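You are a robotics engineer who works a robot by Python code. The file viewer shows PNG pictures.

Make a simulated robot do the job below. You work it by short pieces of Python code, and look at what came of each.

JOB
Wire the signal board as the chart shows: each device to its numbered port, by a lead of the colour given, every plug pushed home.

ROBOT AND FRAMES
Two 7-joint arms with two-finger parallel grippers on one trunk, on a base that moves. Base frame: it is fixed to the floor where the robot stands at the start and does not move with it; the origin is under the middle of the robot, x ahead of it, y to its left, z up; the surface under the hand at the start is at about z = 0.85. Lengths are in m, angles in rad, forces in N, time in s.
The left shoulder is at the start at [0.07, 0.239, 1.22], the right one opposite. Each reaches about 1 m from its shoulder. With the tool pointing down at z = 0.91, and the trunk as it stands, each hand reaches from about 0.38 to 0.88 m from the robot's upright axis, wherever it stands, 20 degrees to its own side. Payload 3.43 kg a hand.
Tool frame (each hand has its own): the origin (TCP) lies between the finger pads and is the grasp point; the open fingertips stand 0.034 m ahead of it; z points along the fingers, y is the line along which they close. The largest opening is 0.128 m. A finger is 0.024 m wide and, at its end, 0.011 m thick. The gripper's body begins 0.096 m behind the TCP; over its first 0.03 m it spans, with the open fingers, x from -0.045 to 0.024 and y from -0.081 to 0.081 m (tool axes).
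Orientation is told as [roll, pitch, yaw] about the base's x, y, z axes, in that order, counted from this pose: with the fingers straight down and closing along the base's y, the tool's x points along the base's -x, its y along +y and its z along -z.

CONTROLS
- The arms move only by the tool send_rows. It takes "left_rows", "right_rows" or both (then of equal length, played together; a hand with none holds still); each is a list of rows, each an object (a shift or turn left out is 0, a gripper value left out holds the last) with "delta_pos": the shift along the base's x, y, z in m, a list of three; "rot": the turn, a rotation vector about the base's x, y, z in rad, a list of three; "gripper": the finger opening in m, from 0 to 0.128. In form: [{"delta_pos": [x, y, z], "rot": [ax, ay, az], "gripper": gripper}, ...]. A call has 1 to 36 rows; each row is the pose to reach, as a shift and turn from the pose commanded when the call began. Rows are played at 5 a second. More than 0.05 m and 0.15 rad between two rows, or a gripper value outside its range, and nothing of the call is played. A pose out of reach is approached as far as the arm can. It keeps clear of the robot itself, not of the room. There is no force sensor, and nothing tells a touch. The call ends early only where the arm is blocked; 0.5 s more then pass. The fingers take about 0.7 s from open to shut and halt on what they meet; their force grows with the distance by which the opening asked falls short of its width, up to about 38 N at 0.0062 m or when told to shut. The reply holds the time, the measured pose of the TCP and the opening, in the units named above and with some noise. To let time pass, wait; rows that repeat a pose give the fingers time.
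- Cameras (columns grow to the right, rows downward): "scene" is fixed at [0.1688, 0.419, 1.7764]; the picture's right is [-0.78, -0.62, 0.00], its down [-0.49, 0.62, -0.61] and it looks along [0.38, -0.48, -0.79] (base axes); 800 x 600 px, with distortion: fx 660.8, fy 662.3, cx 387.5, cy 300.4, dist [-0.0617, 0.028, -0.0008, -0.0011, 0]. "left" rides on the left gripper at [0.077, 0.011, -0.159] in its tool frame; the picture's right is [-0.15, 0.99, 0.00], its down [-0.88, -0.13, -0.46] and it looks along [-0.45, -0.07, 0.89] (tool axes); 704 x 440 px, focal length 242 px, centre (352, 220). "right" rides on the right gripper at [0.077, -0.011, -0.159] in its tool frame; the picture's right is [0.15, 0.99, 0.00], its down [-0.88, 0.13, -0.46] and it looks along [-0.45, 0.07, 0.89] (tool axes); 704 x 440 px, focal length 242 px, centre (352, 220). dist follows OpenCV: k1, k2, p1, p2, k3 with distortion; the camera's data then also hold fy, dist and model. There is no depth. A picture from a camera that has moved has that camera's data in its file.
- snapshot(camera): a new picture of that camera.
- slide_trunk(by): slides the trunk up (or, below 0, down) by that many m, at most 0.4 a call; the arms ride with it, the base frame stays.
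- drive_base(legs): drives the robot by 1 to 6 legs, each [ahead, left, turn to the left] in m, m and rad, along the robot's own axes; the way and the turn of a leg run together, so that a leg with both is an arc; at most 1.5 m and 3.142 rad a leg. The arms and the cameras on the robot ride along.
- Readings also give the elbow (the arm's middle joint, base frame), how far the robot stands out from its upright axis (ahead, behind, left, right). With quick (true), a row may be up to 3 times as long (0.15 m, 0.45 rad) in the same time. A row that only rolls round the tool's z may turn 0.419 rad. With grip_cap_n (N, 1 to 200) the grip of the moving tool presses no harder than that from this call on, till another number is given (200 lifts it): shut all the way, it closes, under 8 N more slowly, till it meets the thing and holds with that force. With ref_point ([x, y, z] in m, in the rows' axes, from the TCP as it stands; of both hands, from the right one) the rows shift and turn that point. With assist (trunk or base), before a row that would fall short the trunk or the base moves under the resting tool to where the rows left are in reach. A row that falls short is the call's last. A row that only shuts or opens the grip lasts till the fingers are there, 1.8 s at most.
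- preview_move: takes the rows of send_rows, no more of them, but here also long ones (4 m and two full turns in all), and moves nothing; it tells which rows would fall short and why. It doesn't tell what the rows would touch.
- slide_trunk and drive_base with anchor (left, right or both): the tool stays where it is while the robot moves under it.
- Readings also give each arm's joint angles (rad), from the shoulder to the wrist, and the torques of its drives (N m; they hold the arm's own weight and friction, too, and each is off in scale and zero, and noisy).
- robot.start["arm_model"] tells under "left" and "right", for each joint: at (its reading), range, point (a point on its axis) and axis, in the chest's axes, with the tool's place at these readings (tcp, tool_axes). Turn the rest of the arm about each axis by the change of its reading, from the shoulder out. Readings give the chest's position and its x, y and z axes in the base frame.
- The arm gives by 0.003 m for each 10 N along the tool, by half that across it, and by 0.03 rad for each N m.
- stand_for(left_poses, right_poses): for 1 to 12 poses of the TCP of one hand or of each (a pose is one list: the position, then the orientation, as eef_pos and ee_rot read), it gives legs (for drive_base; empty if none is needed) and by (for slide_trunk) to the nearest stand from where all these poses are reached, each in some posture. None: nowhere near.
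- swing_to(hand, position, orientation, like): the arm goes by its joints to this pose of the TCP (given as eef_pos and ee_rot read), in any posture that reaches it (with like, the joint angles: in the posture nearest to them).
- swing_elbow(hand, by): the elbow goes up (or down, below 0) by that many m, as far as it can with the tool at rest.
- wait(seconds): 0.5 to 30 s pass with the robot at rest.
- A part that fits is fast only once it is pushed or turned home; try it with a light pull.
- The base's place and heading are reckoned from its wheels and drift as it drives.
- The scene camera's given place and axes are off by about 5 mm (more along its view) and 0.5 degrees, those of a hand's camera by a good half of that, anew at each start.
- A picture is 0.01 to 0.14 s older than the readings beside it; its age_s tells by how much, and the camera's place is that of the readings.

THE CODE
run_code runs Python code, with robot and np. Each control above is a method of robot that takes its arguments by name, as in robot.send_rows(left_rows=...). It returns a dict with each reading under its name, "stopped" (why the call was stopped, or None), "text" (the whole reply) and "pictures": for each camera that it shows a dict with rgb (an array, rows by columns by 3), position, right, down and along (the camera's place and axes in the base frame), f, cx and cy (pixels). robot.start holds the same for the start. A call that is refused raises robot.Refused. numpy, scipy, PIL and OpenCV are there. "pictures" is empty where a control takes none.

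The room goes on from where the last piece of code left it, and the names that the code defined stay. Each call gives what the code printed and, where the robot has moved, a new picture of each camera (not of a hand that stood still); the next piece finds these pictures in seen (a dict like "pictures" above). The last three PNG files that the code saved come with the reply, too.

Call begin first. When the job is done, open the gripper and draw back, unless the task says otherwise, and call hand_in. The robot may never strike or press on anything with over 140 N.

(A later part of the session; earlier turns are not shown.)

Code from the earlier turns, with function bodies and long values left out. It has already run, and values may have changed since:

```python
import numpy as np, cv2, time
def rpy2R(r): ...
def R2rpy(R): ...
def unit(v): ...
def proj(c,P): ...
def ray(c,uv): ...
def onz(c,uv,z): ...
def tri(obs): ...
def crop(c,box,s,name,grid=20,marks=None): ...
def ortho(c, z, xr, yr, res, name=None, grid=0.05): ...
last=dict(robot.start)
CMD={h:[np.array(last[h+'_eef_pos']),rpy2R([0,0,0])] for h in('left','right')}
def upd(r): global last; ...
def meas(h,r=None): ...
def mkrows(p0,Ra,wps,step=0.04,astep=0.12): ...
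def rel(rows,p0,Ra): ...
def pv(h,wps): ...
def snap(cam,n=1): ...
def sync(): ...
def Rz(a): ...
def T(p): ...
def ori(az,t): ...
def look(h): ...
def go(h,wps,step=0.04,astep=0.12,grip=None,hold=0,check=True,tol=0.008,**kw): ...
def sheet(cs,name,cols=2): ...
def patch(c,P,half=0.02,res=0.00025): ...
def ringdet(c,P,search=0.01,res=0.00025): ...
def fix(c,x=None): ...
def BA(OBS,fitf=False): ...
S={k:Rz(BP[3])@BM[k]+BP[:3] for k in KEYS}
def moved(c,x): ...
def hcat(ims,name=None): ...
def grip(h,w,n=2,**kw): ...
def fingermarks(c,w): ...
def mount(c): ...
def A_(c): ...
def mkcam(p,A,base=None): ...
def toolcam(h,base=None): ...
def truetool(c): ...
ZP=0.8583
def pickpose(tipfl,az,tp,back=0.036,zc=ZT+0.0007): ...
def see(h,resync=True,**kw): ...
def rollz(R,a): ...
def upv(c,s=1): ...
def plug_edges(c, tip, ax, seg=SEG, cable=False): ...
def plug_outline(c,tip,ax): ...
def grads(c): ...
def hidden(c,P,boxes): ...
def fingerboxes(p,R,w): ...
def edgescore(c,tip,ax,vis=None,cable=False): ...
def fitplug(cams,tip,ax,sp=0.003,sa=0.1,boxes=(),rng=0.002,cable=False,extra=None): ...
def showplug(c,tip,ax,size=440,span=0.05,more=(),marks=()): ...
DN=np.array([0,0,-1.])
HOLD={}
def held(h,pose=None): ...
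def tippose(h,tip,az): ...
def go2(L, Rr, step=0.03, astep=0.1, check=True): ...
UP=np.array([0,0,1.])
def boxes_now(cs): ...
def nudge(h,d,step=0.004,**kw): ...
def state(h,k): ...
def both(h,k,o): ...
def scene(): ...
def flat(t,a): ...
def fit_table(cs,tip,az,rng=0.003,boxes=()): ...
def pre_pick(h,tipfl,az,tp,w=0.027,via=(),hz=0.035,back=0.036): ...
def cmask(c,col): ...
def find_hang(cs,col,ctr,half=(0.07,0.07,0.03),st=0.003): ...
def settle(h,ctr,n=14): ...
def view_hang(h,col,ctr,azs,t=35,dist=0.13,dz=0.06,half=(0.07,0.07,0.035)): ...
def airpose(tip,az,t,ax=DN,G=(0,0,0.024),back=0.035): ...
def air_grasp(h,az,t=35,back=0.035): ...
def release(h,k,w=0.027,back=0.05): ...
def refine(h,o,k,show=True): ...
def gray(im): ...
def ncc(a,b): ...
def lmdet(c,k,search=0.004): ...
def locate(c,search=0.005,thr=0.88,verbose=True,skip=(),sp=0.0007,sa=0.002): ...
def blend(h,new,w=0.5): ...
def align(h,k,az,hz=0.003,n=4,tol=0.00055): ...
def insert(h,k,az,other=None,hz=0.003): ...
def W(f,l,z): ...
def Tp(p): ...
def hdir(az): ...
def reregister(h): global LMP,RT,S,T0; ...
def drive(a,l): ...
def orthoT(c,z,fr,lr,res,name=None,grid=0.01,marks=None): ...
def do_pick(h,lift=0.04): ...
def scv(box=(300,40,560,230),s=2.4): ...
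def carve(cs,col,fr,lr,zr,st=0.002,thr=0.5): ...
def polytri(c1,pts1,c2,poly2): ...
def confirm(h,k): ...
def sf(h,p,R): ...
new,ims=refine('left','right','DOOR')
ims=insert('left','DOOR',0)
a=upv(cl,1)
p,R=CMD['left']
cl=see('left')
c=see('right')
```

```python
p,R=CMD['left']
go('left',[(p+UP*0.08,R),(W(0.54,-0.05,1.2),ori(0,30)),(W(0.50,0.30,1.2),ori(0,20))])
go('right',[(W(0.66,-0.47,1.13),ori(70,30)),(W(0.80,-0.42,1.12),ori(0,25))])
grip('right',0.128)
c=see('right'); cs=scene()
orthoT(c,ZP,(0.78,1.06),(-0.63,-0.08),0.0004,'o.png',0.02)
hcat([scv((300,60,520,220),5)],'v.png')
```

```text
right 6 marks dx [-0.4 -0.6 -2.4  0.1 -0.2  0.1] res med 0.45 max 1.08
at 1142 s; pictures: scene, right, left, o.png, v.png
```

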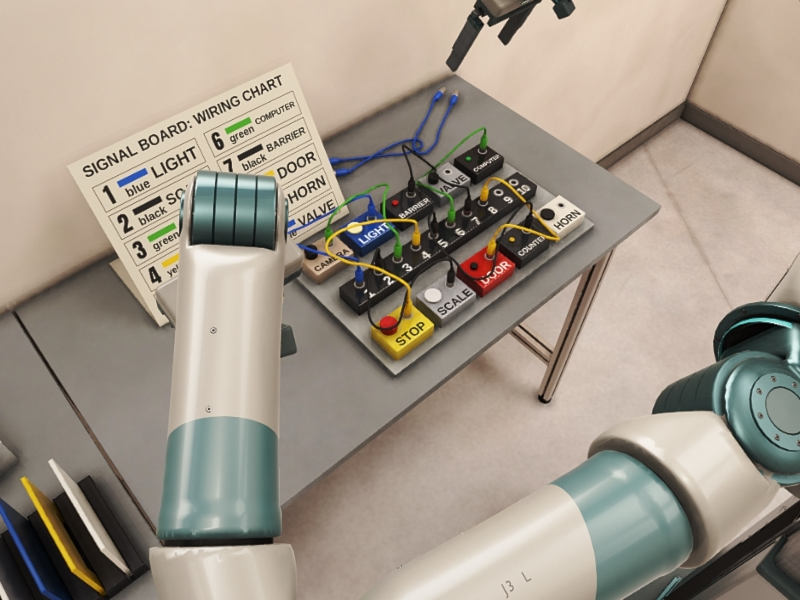

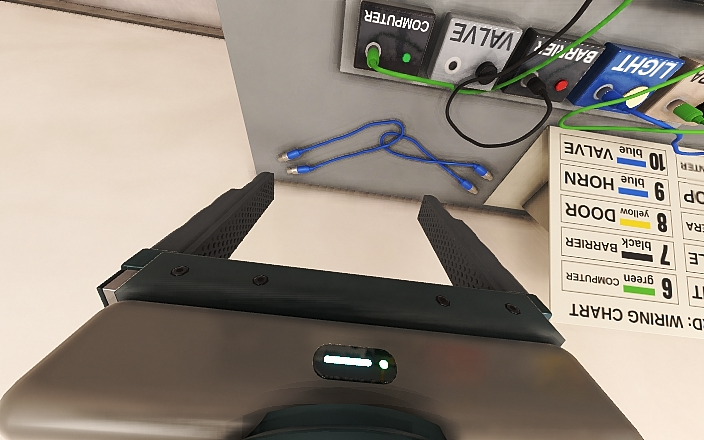

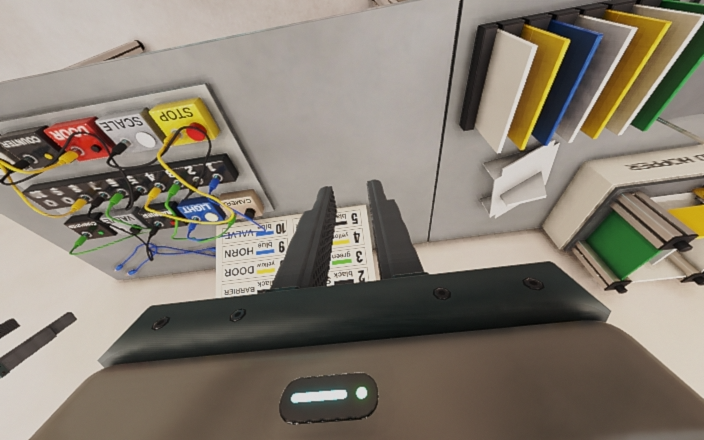

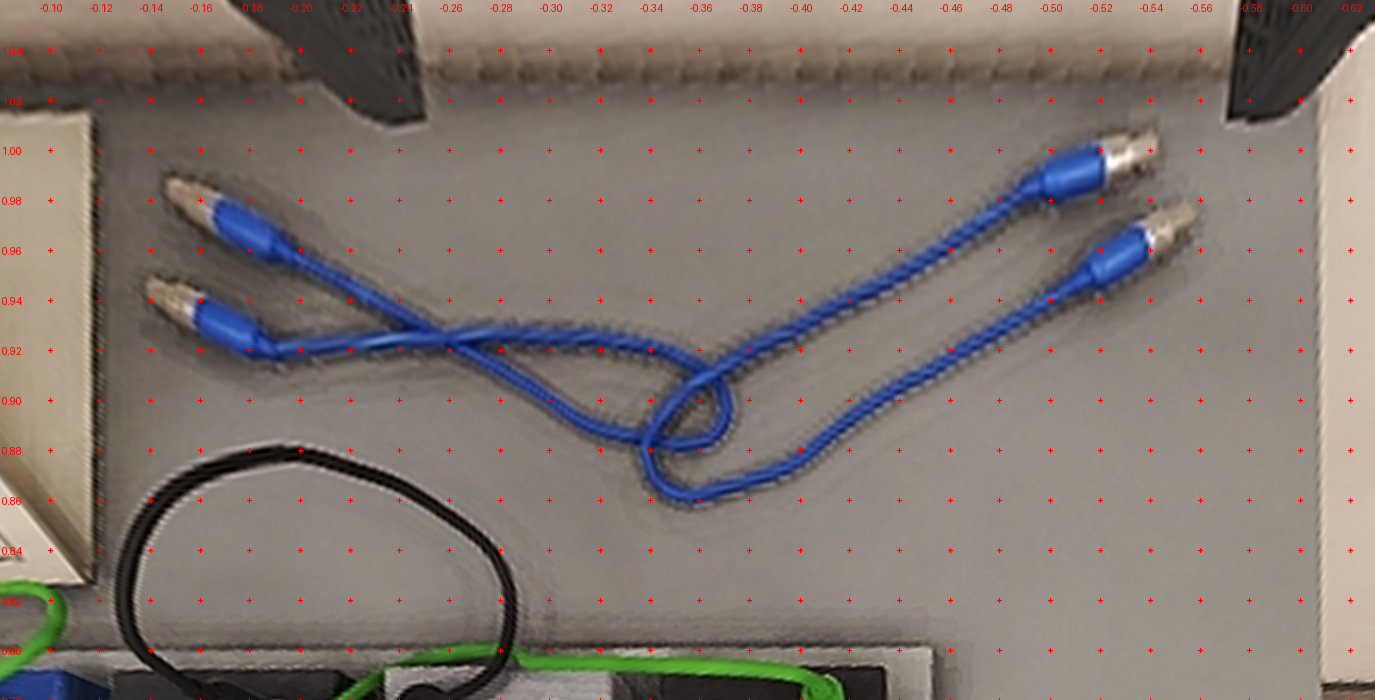

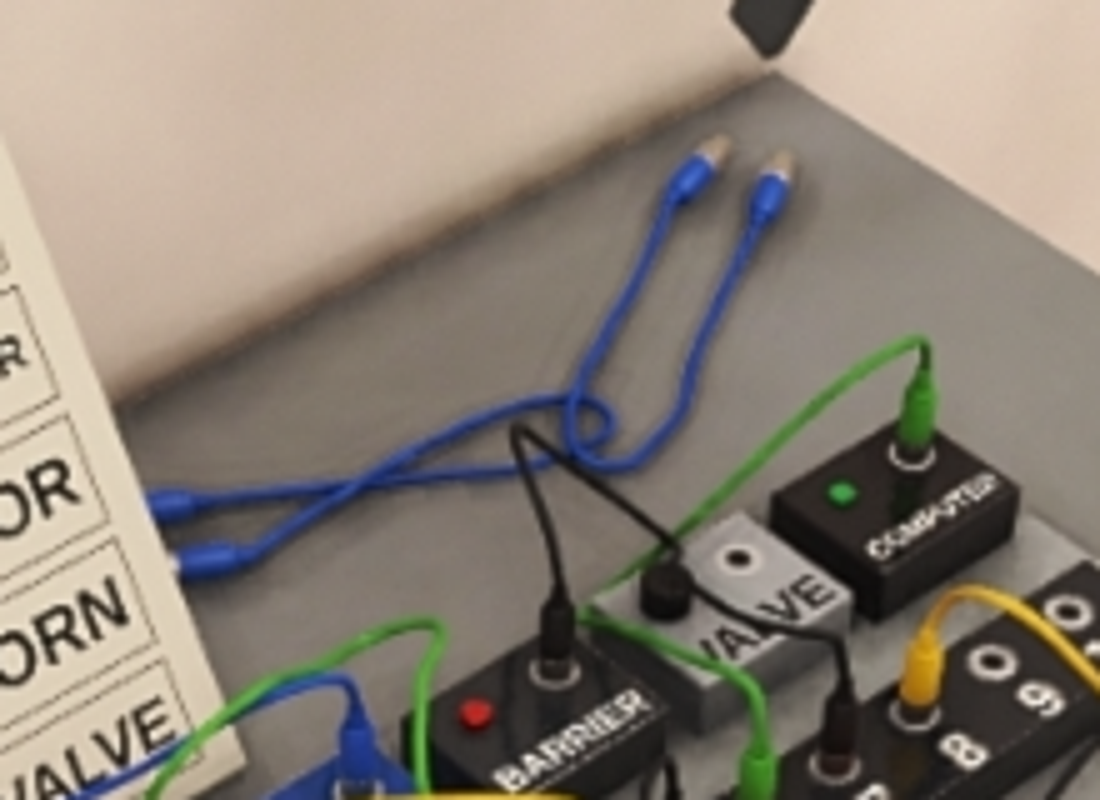

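```python
rA=fit_table([c],W(0.976,-0.557,ZP),-57); print(Tp(rA[0]),rA[1:])
for tp in (45,50):
    p,R=pickpose((0.976,-0.557),-57,tp)[:2]
    print(tp,Tp(p),sf('right',p,R))
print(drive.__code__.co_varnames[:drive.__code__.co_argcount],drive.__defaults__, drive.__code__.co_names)
print(last.keys())
```

```text
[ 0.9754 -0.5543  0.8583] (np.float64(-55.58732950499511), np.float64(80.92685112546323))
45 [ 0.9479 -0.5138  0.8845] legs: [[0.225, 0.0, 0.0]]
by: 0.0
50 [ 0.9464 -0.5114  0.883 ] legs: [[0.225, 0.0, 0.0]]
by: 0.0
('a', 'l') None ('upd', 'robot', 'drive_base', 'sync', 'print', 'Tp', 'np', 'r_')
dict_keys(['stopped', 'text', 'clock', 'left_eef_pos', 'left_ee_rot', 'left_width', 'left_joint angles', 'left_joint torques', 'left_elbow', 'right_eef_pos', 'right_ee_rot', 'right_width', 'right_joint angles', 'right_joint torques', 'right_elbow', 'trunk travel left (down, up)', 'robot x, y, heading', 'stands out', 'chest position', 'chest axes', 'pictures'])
at 1142 s; pictures: scene
```

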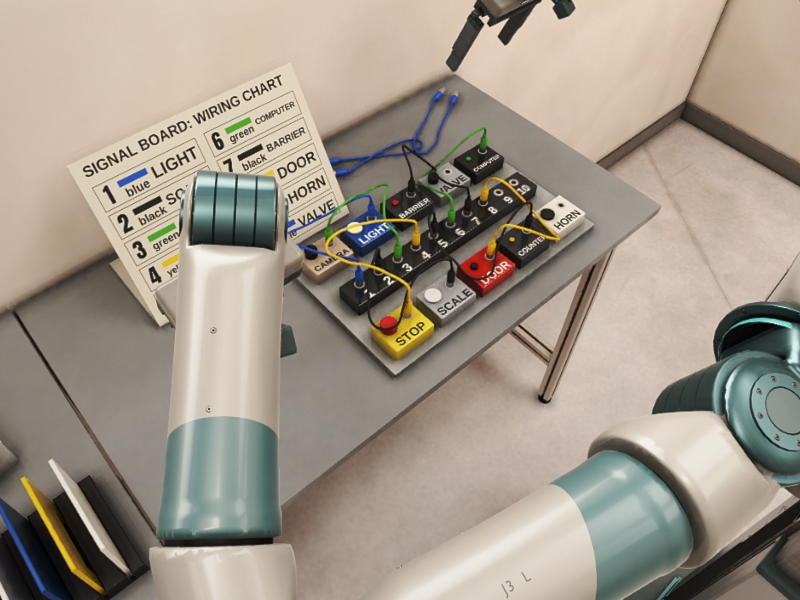

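```python
print(last['stands out'],last['robot x, y, heading'],last['chest position'],last['trunk travel left (down, up)'])
p,R=pickpose((0.976,-0.555),-56,45)[:2]
for a,l in [(0.17,-0.08),(0.17,-0.14),(0.17,0.0),(0.19,-0.08),(0.15,-0.10)]:
    d=T(np.array([a,l,0])) if T.__code__.co_argcount==1 else T(a,l,0)
    print(a,l,pv('right',[(W(0.68,-0.42,1.10),ori(70,0)),(p-d+UP*0.1,R),(p-d,R)]))
```

```text
[0.824, 0.299, 0.736, 0.52] [-0.0344, -0.1842, -0.181] [-0.0267, -0.1857, 1.2811] [-0.762, 0.178]
0.17 -0.08 every row is in reach
0.17 -0.14 every row is in reach
0.17 0.0 every row is in reach
0.19 -0.08 every row is in reach
0.15 -0.1 every row is in reach
at 1142 s; pictures: scene
```

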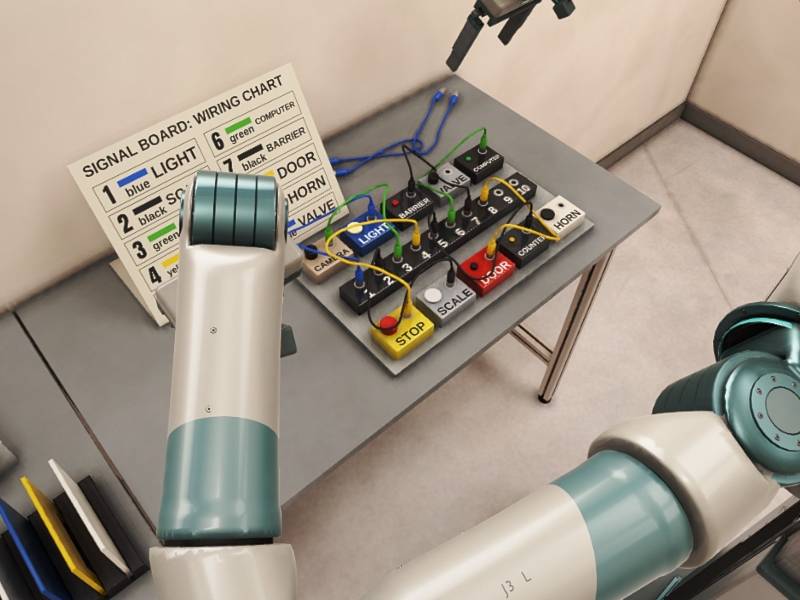

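```python
grip('right',0.06)
go('right',[(W(0.55,-0.40,1.17),ori(30,15))])
go('left',[(W(0.48,0.34,1.2),ori(0,20))])
drive(0.17,-0.07)
r=reregister('right')
print(Tp(CMD['right'][0]))
```

```text
base [0.1226, -0.2824, -0.186] [ 0.1709 -0.2556 -0.    ] chest z 1.2817
reregister 4 marks [ 0.1  0.5  3.5  0.8 -0.7  0.  -0.   0.   0.6] res 0.03
Traceback (most recent call last):
  File "code141", line 5, in <module>
    r=reregister('right')
  File "code65", line 16, in reregister
    if len(ob)<6: raise RuntimeError('few marks')
                  ^^^^^^^^^^^^^^^^^^^^^^^^^^^^^^^
RuntimeError: few marks
at 1149 s; pictures: scene, right, left
```

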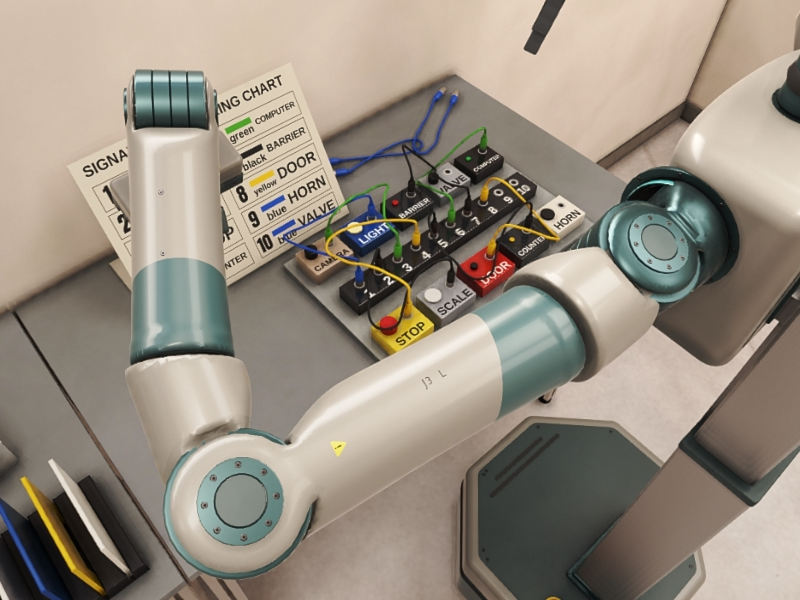

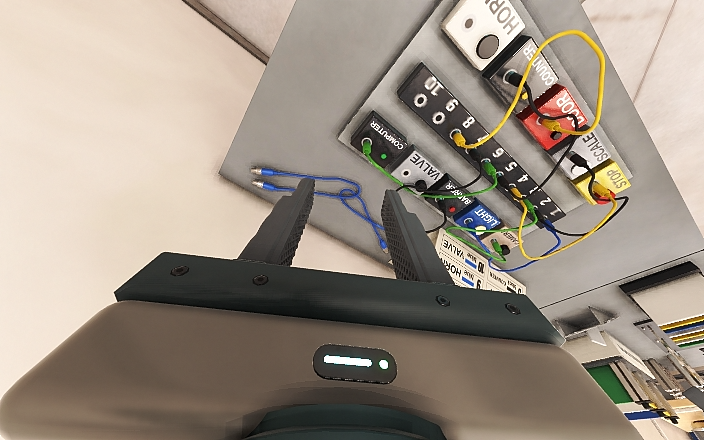

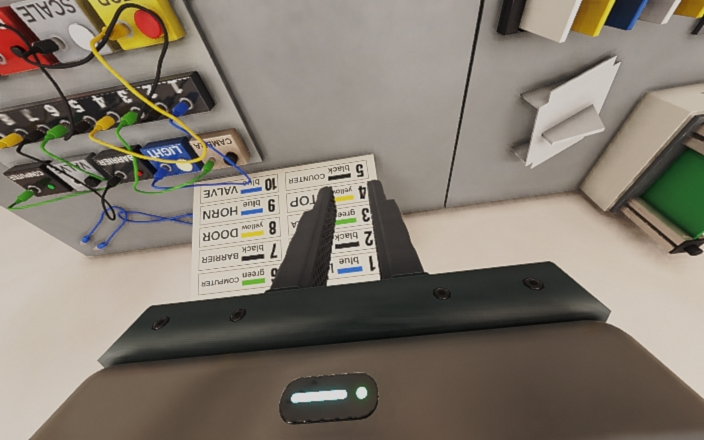

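```python
go('right',[(W(0.70,-0.40,1.09),ori(50,25))])
r=reregister('right')
c=see('right')
```

```text
reregister 13 marks [ 0.1  0.5  3.1  1.   0.3 -0.  -0.   0.   0.1] res 0.07
right 13 marks dx [ 0.8  0.1  0.5  0.1 -0.1  0. ] res med 0.59 max 1.15
at 1151 s; pictures: scene, right
```

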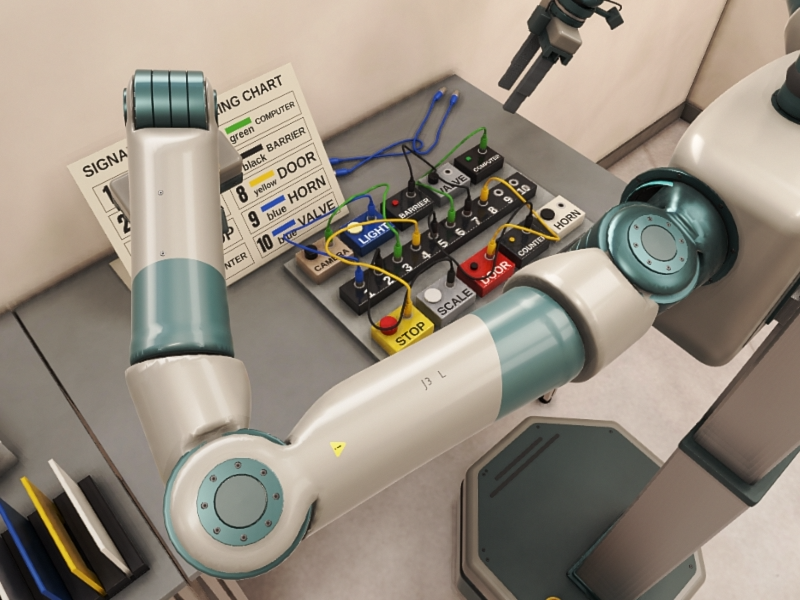

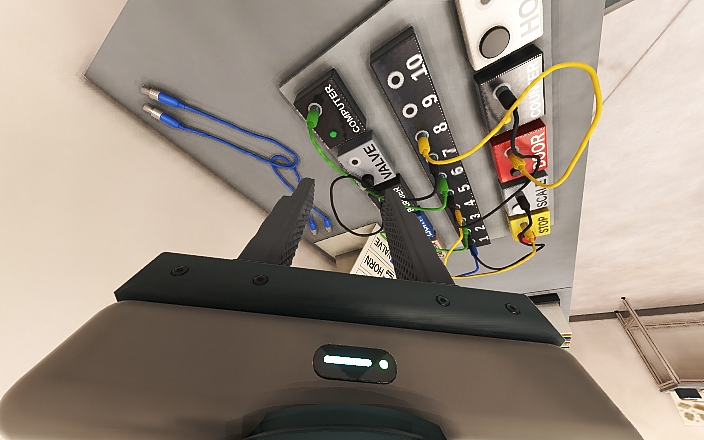

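```python
r=pre_pick('right',(0.9754,-0.5543),-56,45,w=0.027,via=[(W(0.80,-0.47,1.08),ori(95,-10)),(W(0.92,-0.50,1.0),ori(124,-45))])
hcat([r],'v.png')
```

```text
plug [ 0.9794 -0.5547  0.8583] -58.44838489828953 95.52129994877005 rings 0 q [1.588, 0.281, -2.192, 1.307, 1.031, -1.386, -0.908] elbow [ 0.6618 -0.5882  1.27  ]
at 1156 s; pictures: scene, right, v.png
```

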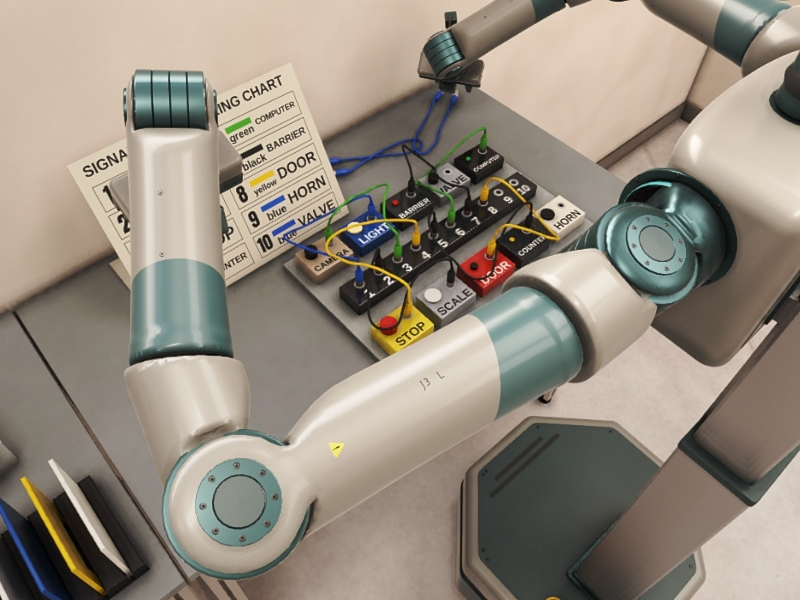

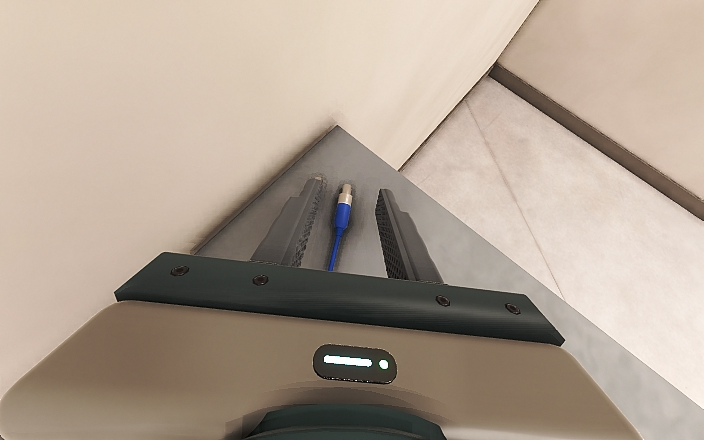

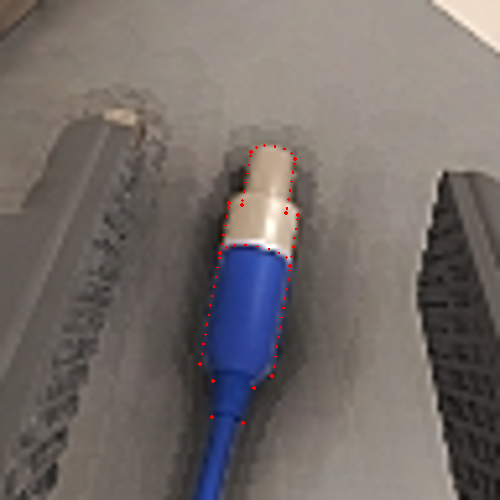

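```python
r2=do_pick('right',0.04)
if r2 is not None: hcat(r2 if isinstance(r2,list) else [r2],'v.png')
```

```text
plug [ 0.9766 -0.553   0.8583] -58.77306595215766 94.71529800185603
width 0.0122 dz 0.2665400920387473 hold (array([ 0.0185, -0.    ,  0.0539]), array([0.7071, 0.    , 0.7071]))
width 0.0122
at 1162 s; pictures: scene, right, v.png
```

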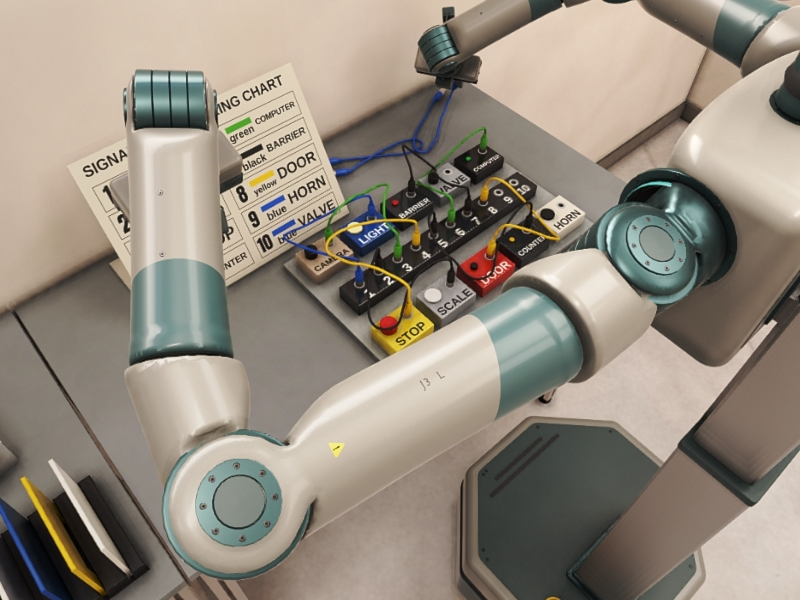

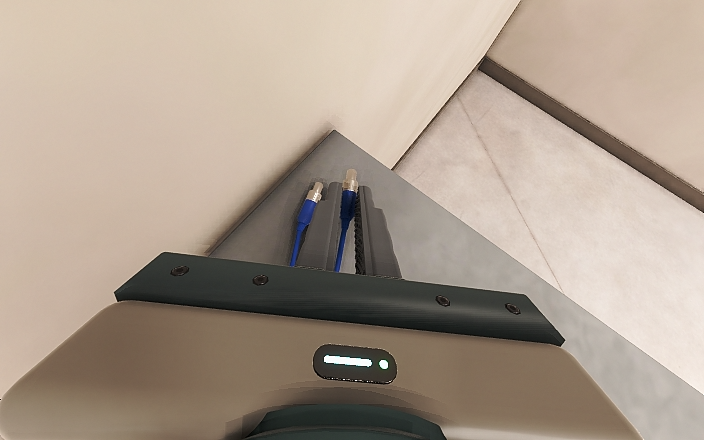

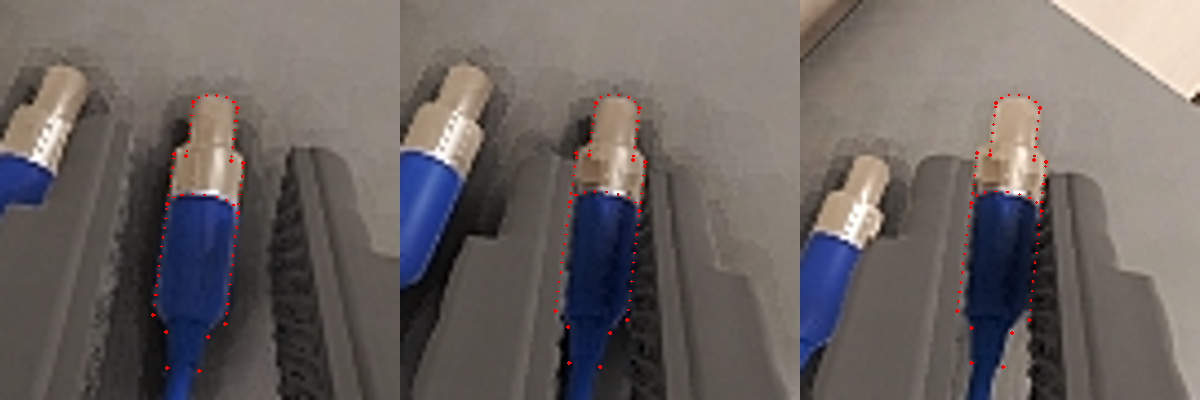

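```python
p,R=CMD['right']
go('right',[(W(0.92,-0.49,1.06),R)],step=0.015)
c1=scene(); i1=scv((320,0,580,220),2.5)
go('right',[(W(0.90,-0.48,1.20),ori(112,-20))],step=0.015)
c1=scene(); i2=scv((320,0,580,220),2.5)
hcat([i1,i2],'v.png')
```

```text
at 1168 s; pictures: scene, right, v.png
```

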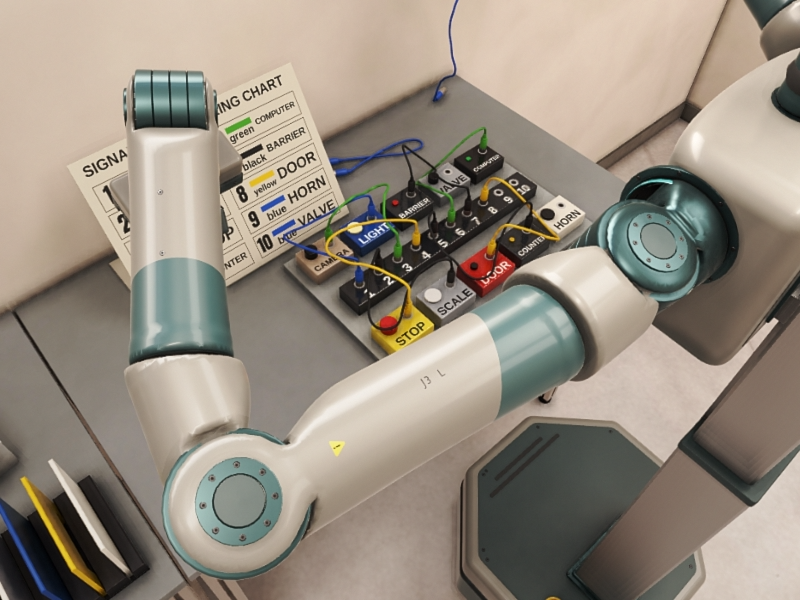

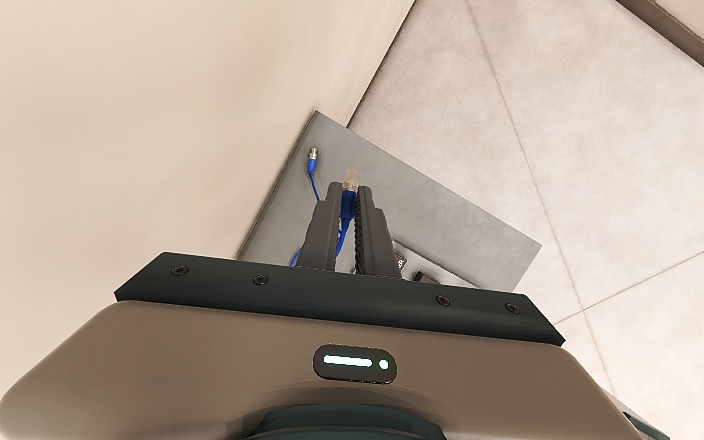

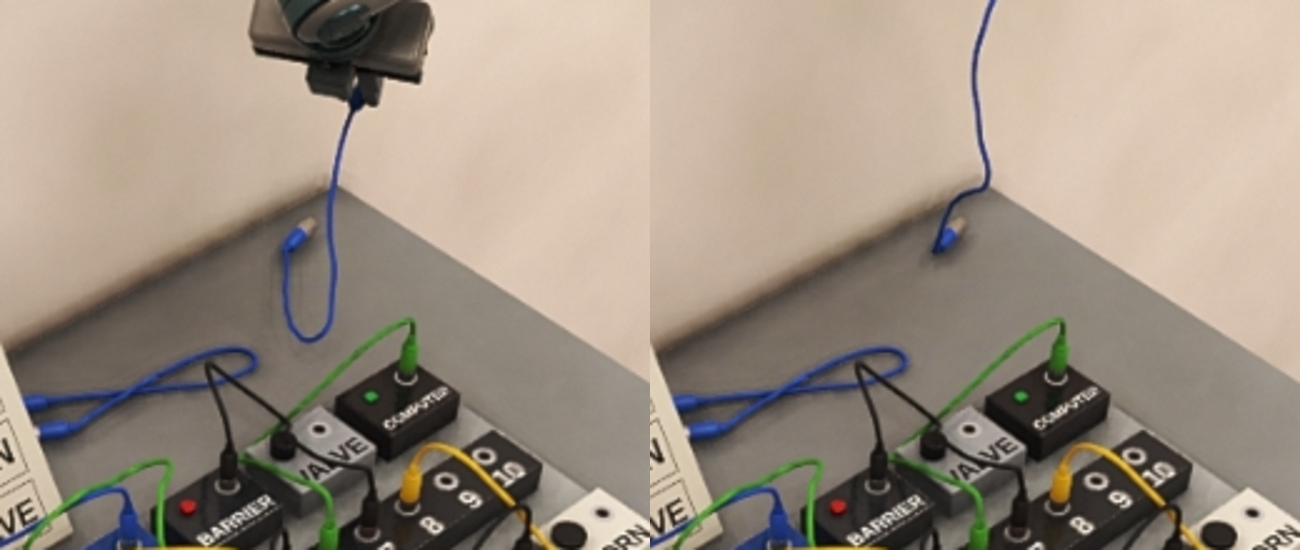

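```python
go('right',[(W(0.91,-0.50,1.29),ori(102,5)),(W(0.88,-0.50,1.38),ori(92,30)),(W(0.83,-0.50,1.46),ori(80,45))],step=0.015)
c1=scene(); i1=scv((380,0,700,260),2)
drive(-0.17,0.05)
go('left',[(W(0.52,0.05,1.22),ori(-20,30)),(W(0.58,-0.22,1.13),ori(-25,30))])
r=reregister('left')
print(Tp(CMD['right'][0]))
hcat([i1],'v.png')
```

```text
base [-0.0375, -0.2028, -0.183] [-0.0014 -0.2056 -0.    ] chest z 1.2824
reregister 11 marks [-0.2  0.9 -1.  -0.9  0.3  0.  -0.   0.  -0.3] res 0.03
[ 0.6637 -0.4495  1.4587]
at 1184 s; pictures: scene, right, left, v.png
```

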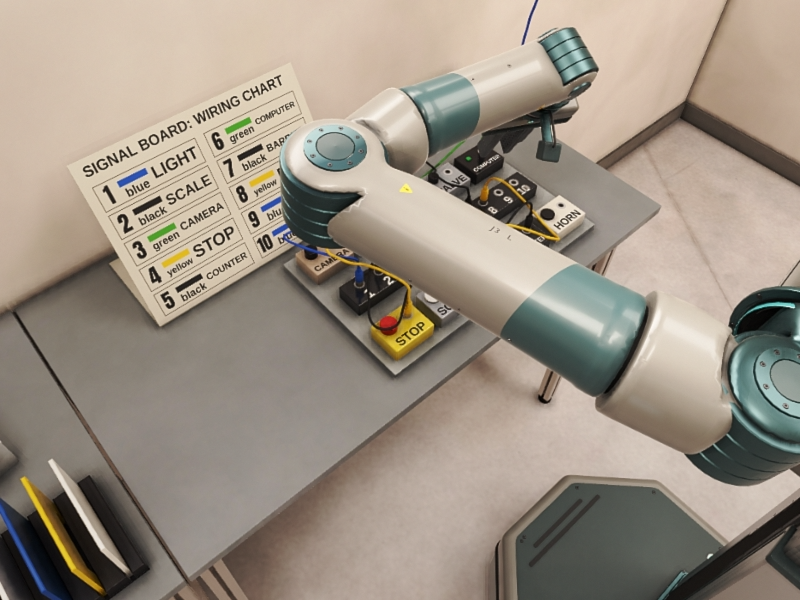

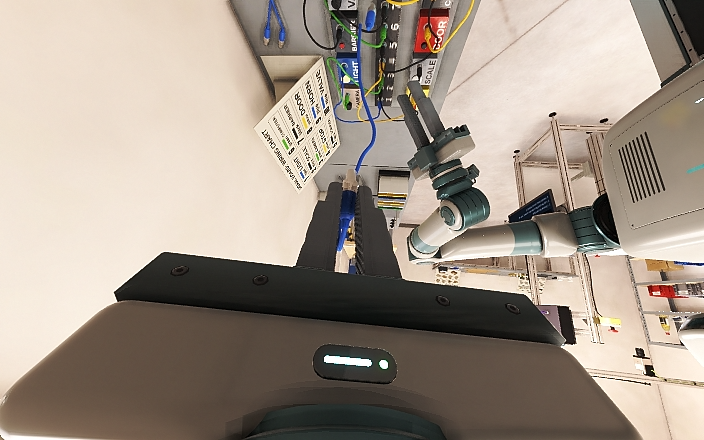

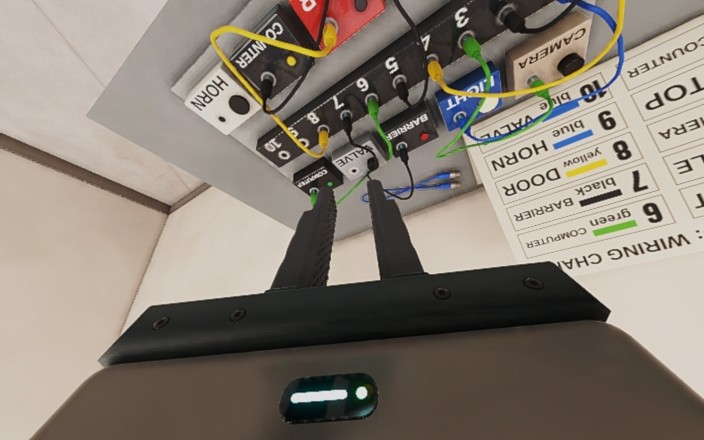

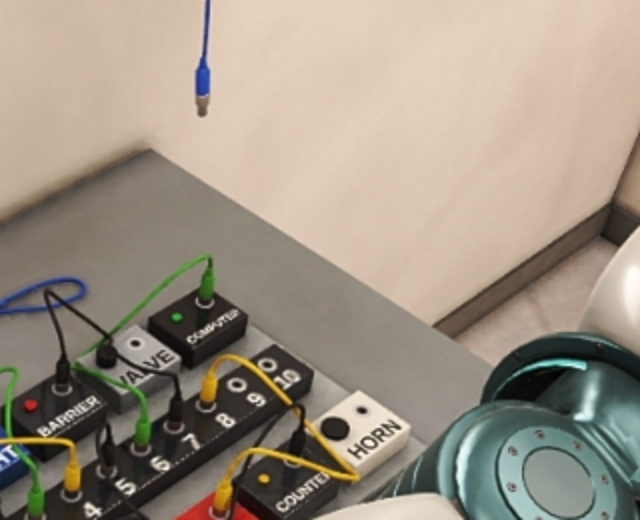

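```python
go('left',[(W(0.54,-0.18,1.17),ori(-30,33))])
go('right',[(W(0.63,-0.41,1.45),ori(75,45))],step=0.01)
robot.wait(seconds=2)
r=view_hang('left','blue',W(0.65,-0.36,1.07),(-45,-5),half=(.07,.07,.04))
hcat(r if isinstance(r,list) else [r],'v.png')
```

```text
settled after 4 2.1
settled after 3 3.6
hang [ 0.6588 -0.3425  1.0672] [-0.0115  0.0014 -0.9999] score 1.0 188.5 rings [11, 9]
at 1208 s; pictures: scene, right, left, v.png
```

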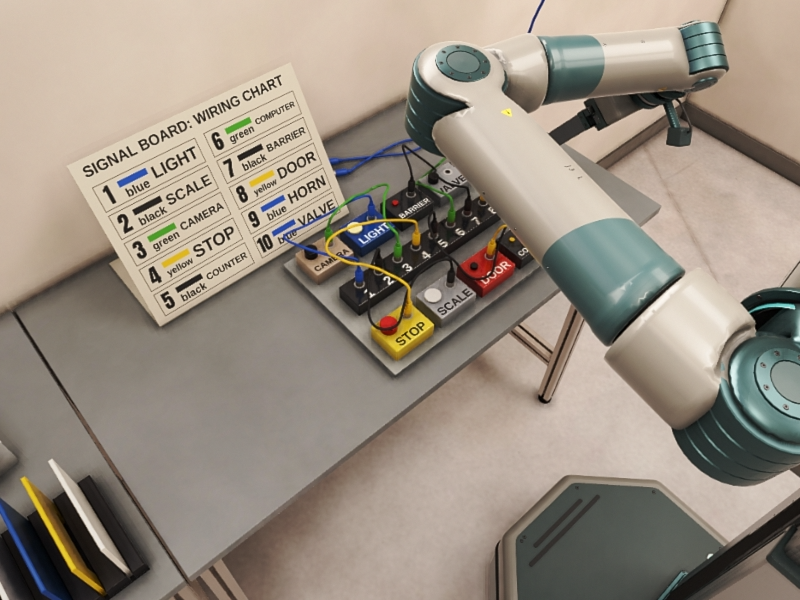

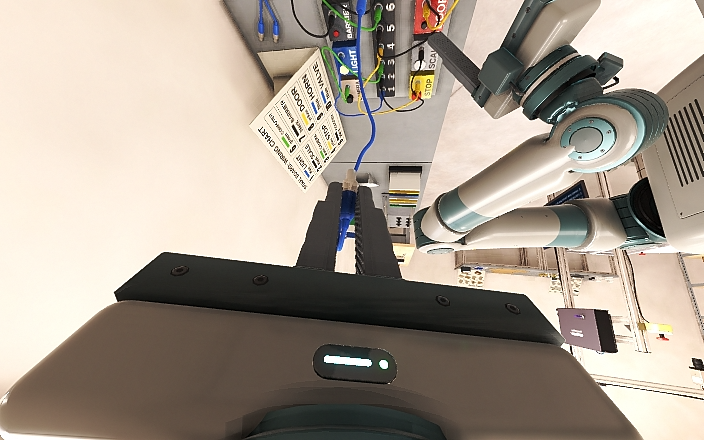

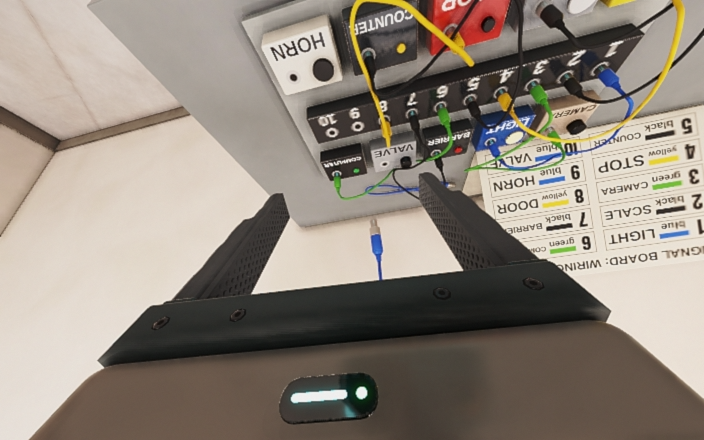

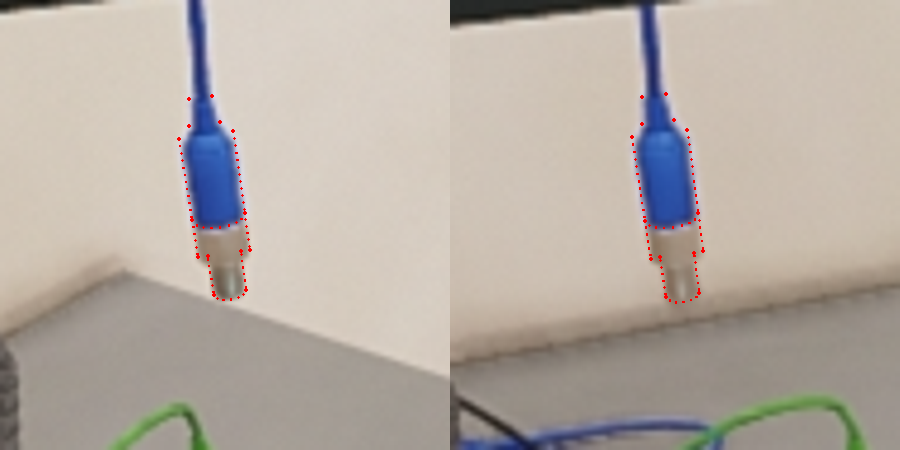

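```python
r=air_grasp('left',-5,33,back=0.038)
hcat(r if isinstance(r,list) else [r],'v.png')
for az in (-30,-10,10):
    print(az,pv('left',[tippose('left',W(0.56,-0.40,1.03),az),tippose('left',S['HORN']+DN*0.018,az)]))
```

```text
plug [ 0.6589 -0.3425  1.0672] [-0.0098 -0.0002 -1.    ] single-view shift [ 0.609   0.3184 -0.1751] in tool [0.0208 0.0005 0.0563] [ 0.547  -0.0019  0.8371]
width 0.0124
-30 every row is in reach
-10 every row is in reach
10 every row is in reach
at 1214 s; pictures: scene, left, v.png
```

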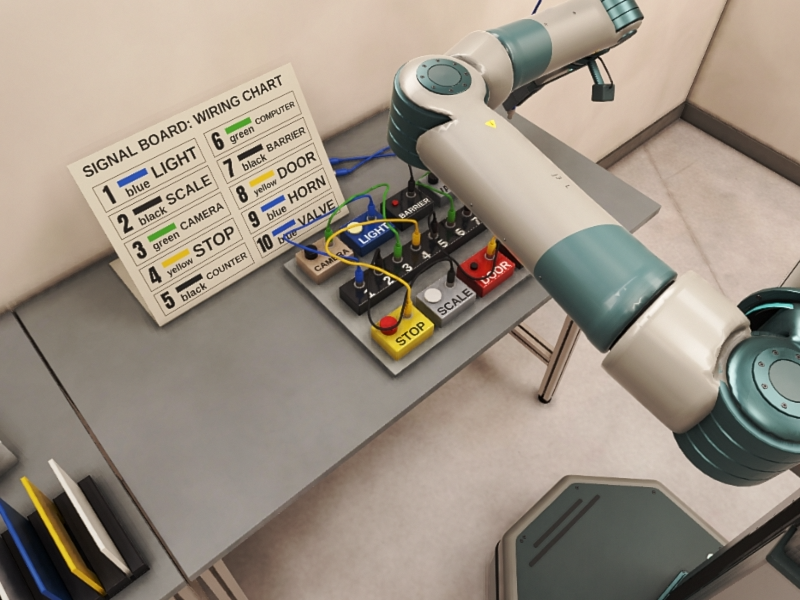

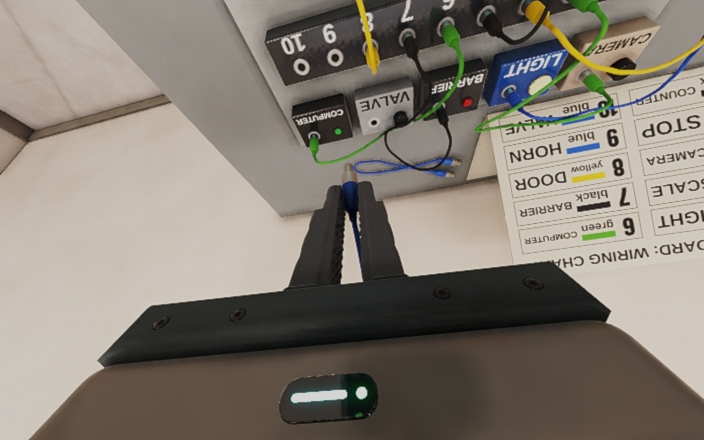

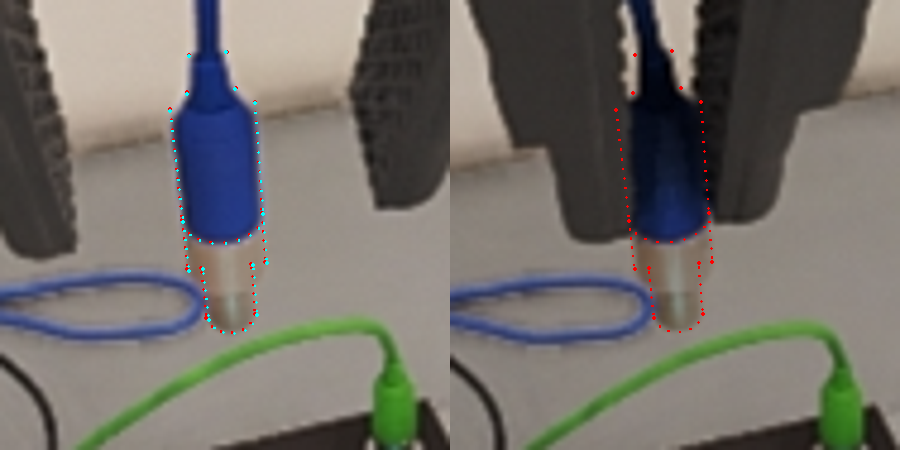

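```python
go('right',[(W(0.65,-0.46,1.37),ori(78,45))],step=0.02)
go2(tippose('left',W(0.62,-0.24,1.09),-10),tippose('right',W(0.66,-0.44,1.17),85),step=0.02)
go2(tippose('left',W(0.585,-0.17,1.09),-10),tippose('right',W(0.654,-0.365,1.0),88),step=0.02)
cl=see('left'); c=see('right'); hcat([upv(cl,1),upv(c,1)],'v.png')
```

```text
left 10 marks dx [ 0.3 -0.7 -0.3  0.1  0.8  0.6] res med 0.60 max 1.36
right 15 marks dx [ 5.4  0.8 -1.2 -0.1  0.7 -0.2] res med 1.07 max 1.97
at 1221 s; pictures: scene, right, left, v.png
```

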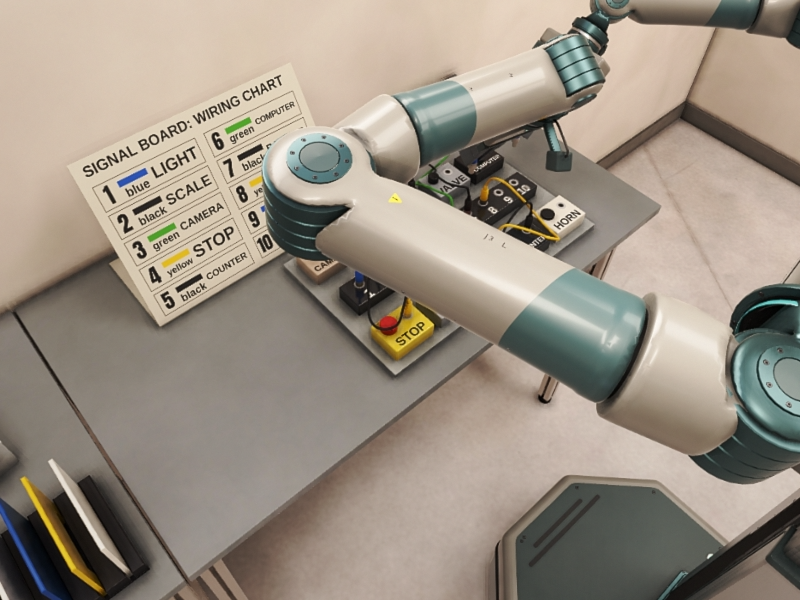

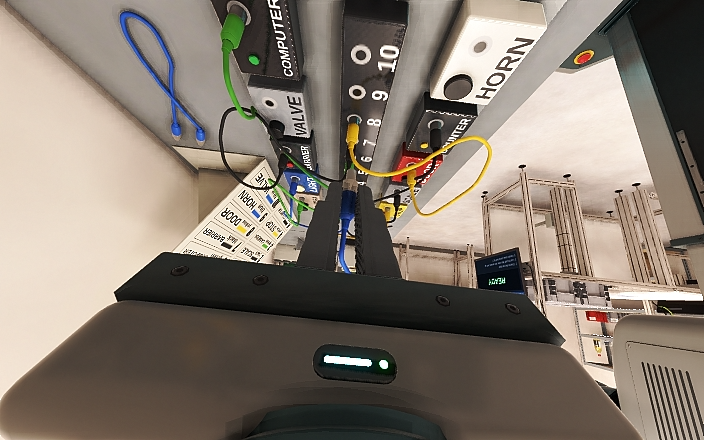

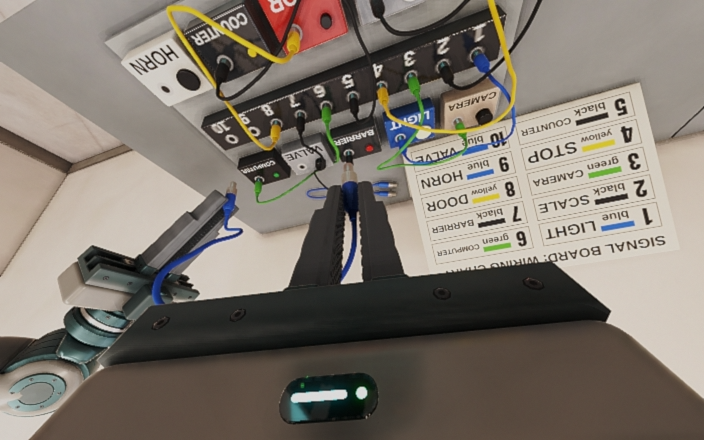

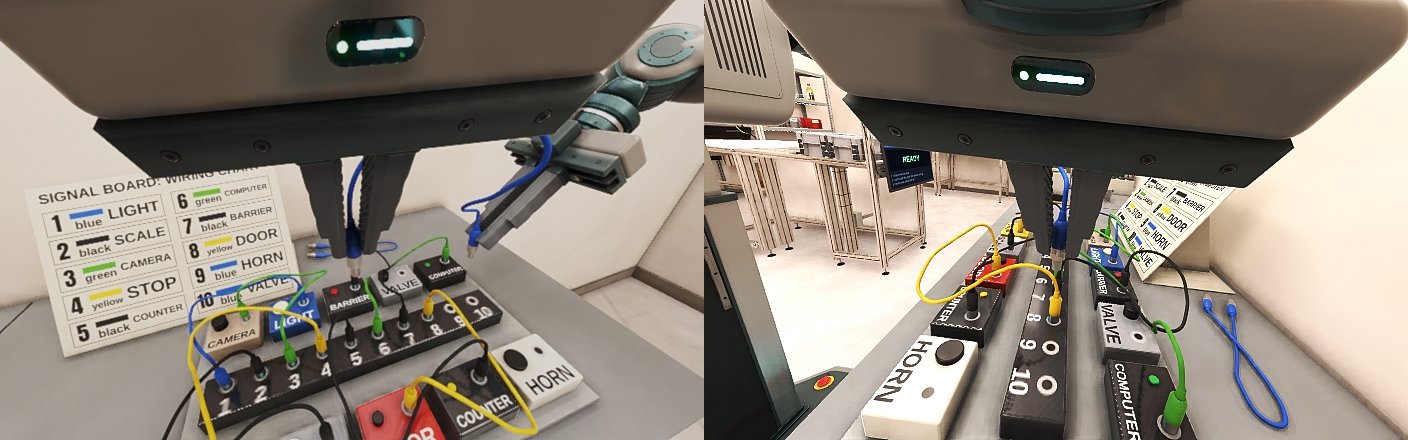

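```python
go2(tippose('left',W(0.585,-0.19,1.07),-15),tippose('right',S['9']+UP*0.02-T(np.array([0.003,0,0]))*0,88),step=0.015)
new,ims=refine('right','left','9')
print(new,HOLD['right'])
hcat(ims if isinstance(ims,list) else [ims],'v.png')
```

```text
refine [ 0.8151  1.9139 -0.5408] [ 0.029   0.006  -0.9996] rings 15 14 hold (array([ 0.0175, -0.0007,  0.0556]), array([ 0.6988, -0.    ,  0.7153]))
(array([ 0.0175, -0.0007,  0.0556]), array([ 0.6988, -0.    ,  0.7153])) (array([ 0.0185, -0.    ,  0.0539]), array([0.7071, 0.    , 0.7071]))
at 1225 s; pictures: scene, right, left, v.png
```

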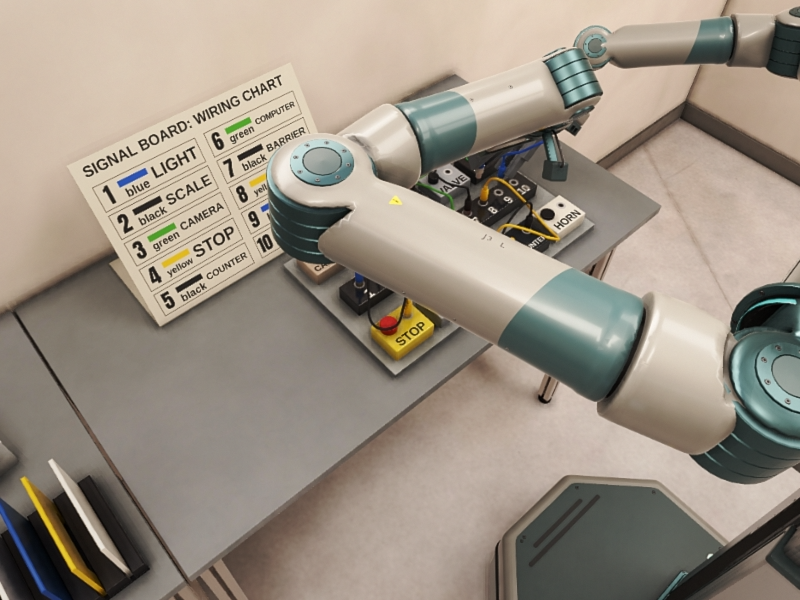

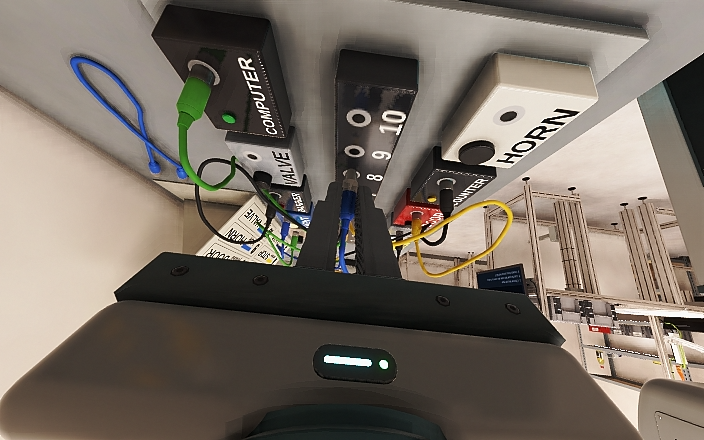

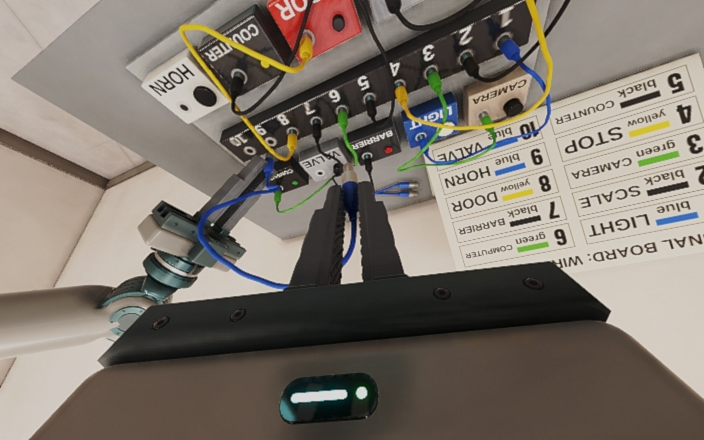

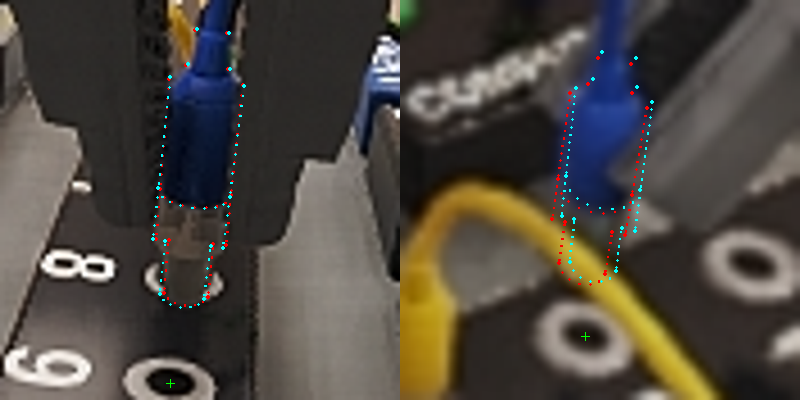

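```python
blend('right',(new[0]*np.array([1,0,1]),new[1]),0.7)
ims=insert('right','9',88)
hcat(ims,'ins.png')
```

```text
align 13 [ 0.05 -0.37  0.25]
11 rings; tip [-0.09  0.2  -3.52] cmd [ 0.05 -0.37 -5.5 ] read [ 1.2 -1.8 -4.3] w 0.0122
12 rings; tip [ -0.12   0.17 -11.73] cmd [  0.05  -0.37 -16.  ] read [  0.9  -1.3 -11.9] w 0.0122
12 rings; tip [ -0.12   0.18 -11.75] cmd [  0.05  -0.37 -17.8 ] read [  0.9  -1.2 -12. ] w 0.0122
torque [19.27, 3.09, 5.84, -0.85, -1.49, 0.36, -0.18]
at 1231 s; pictures: scene, right, ins.png
```

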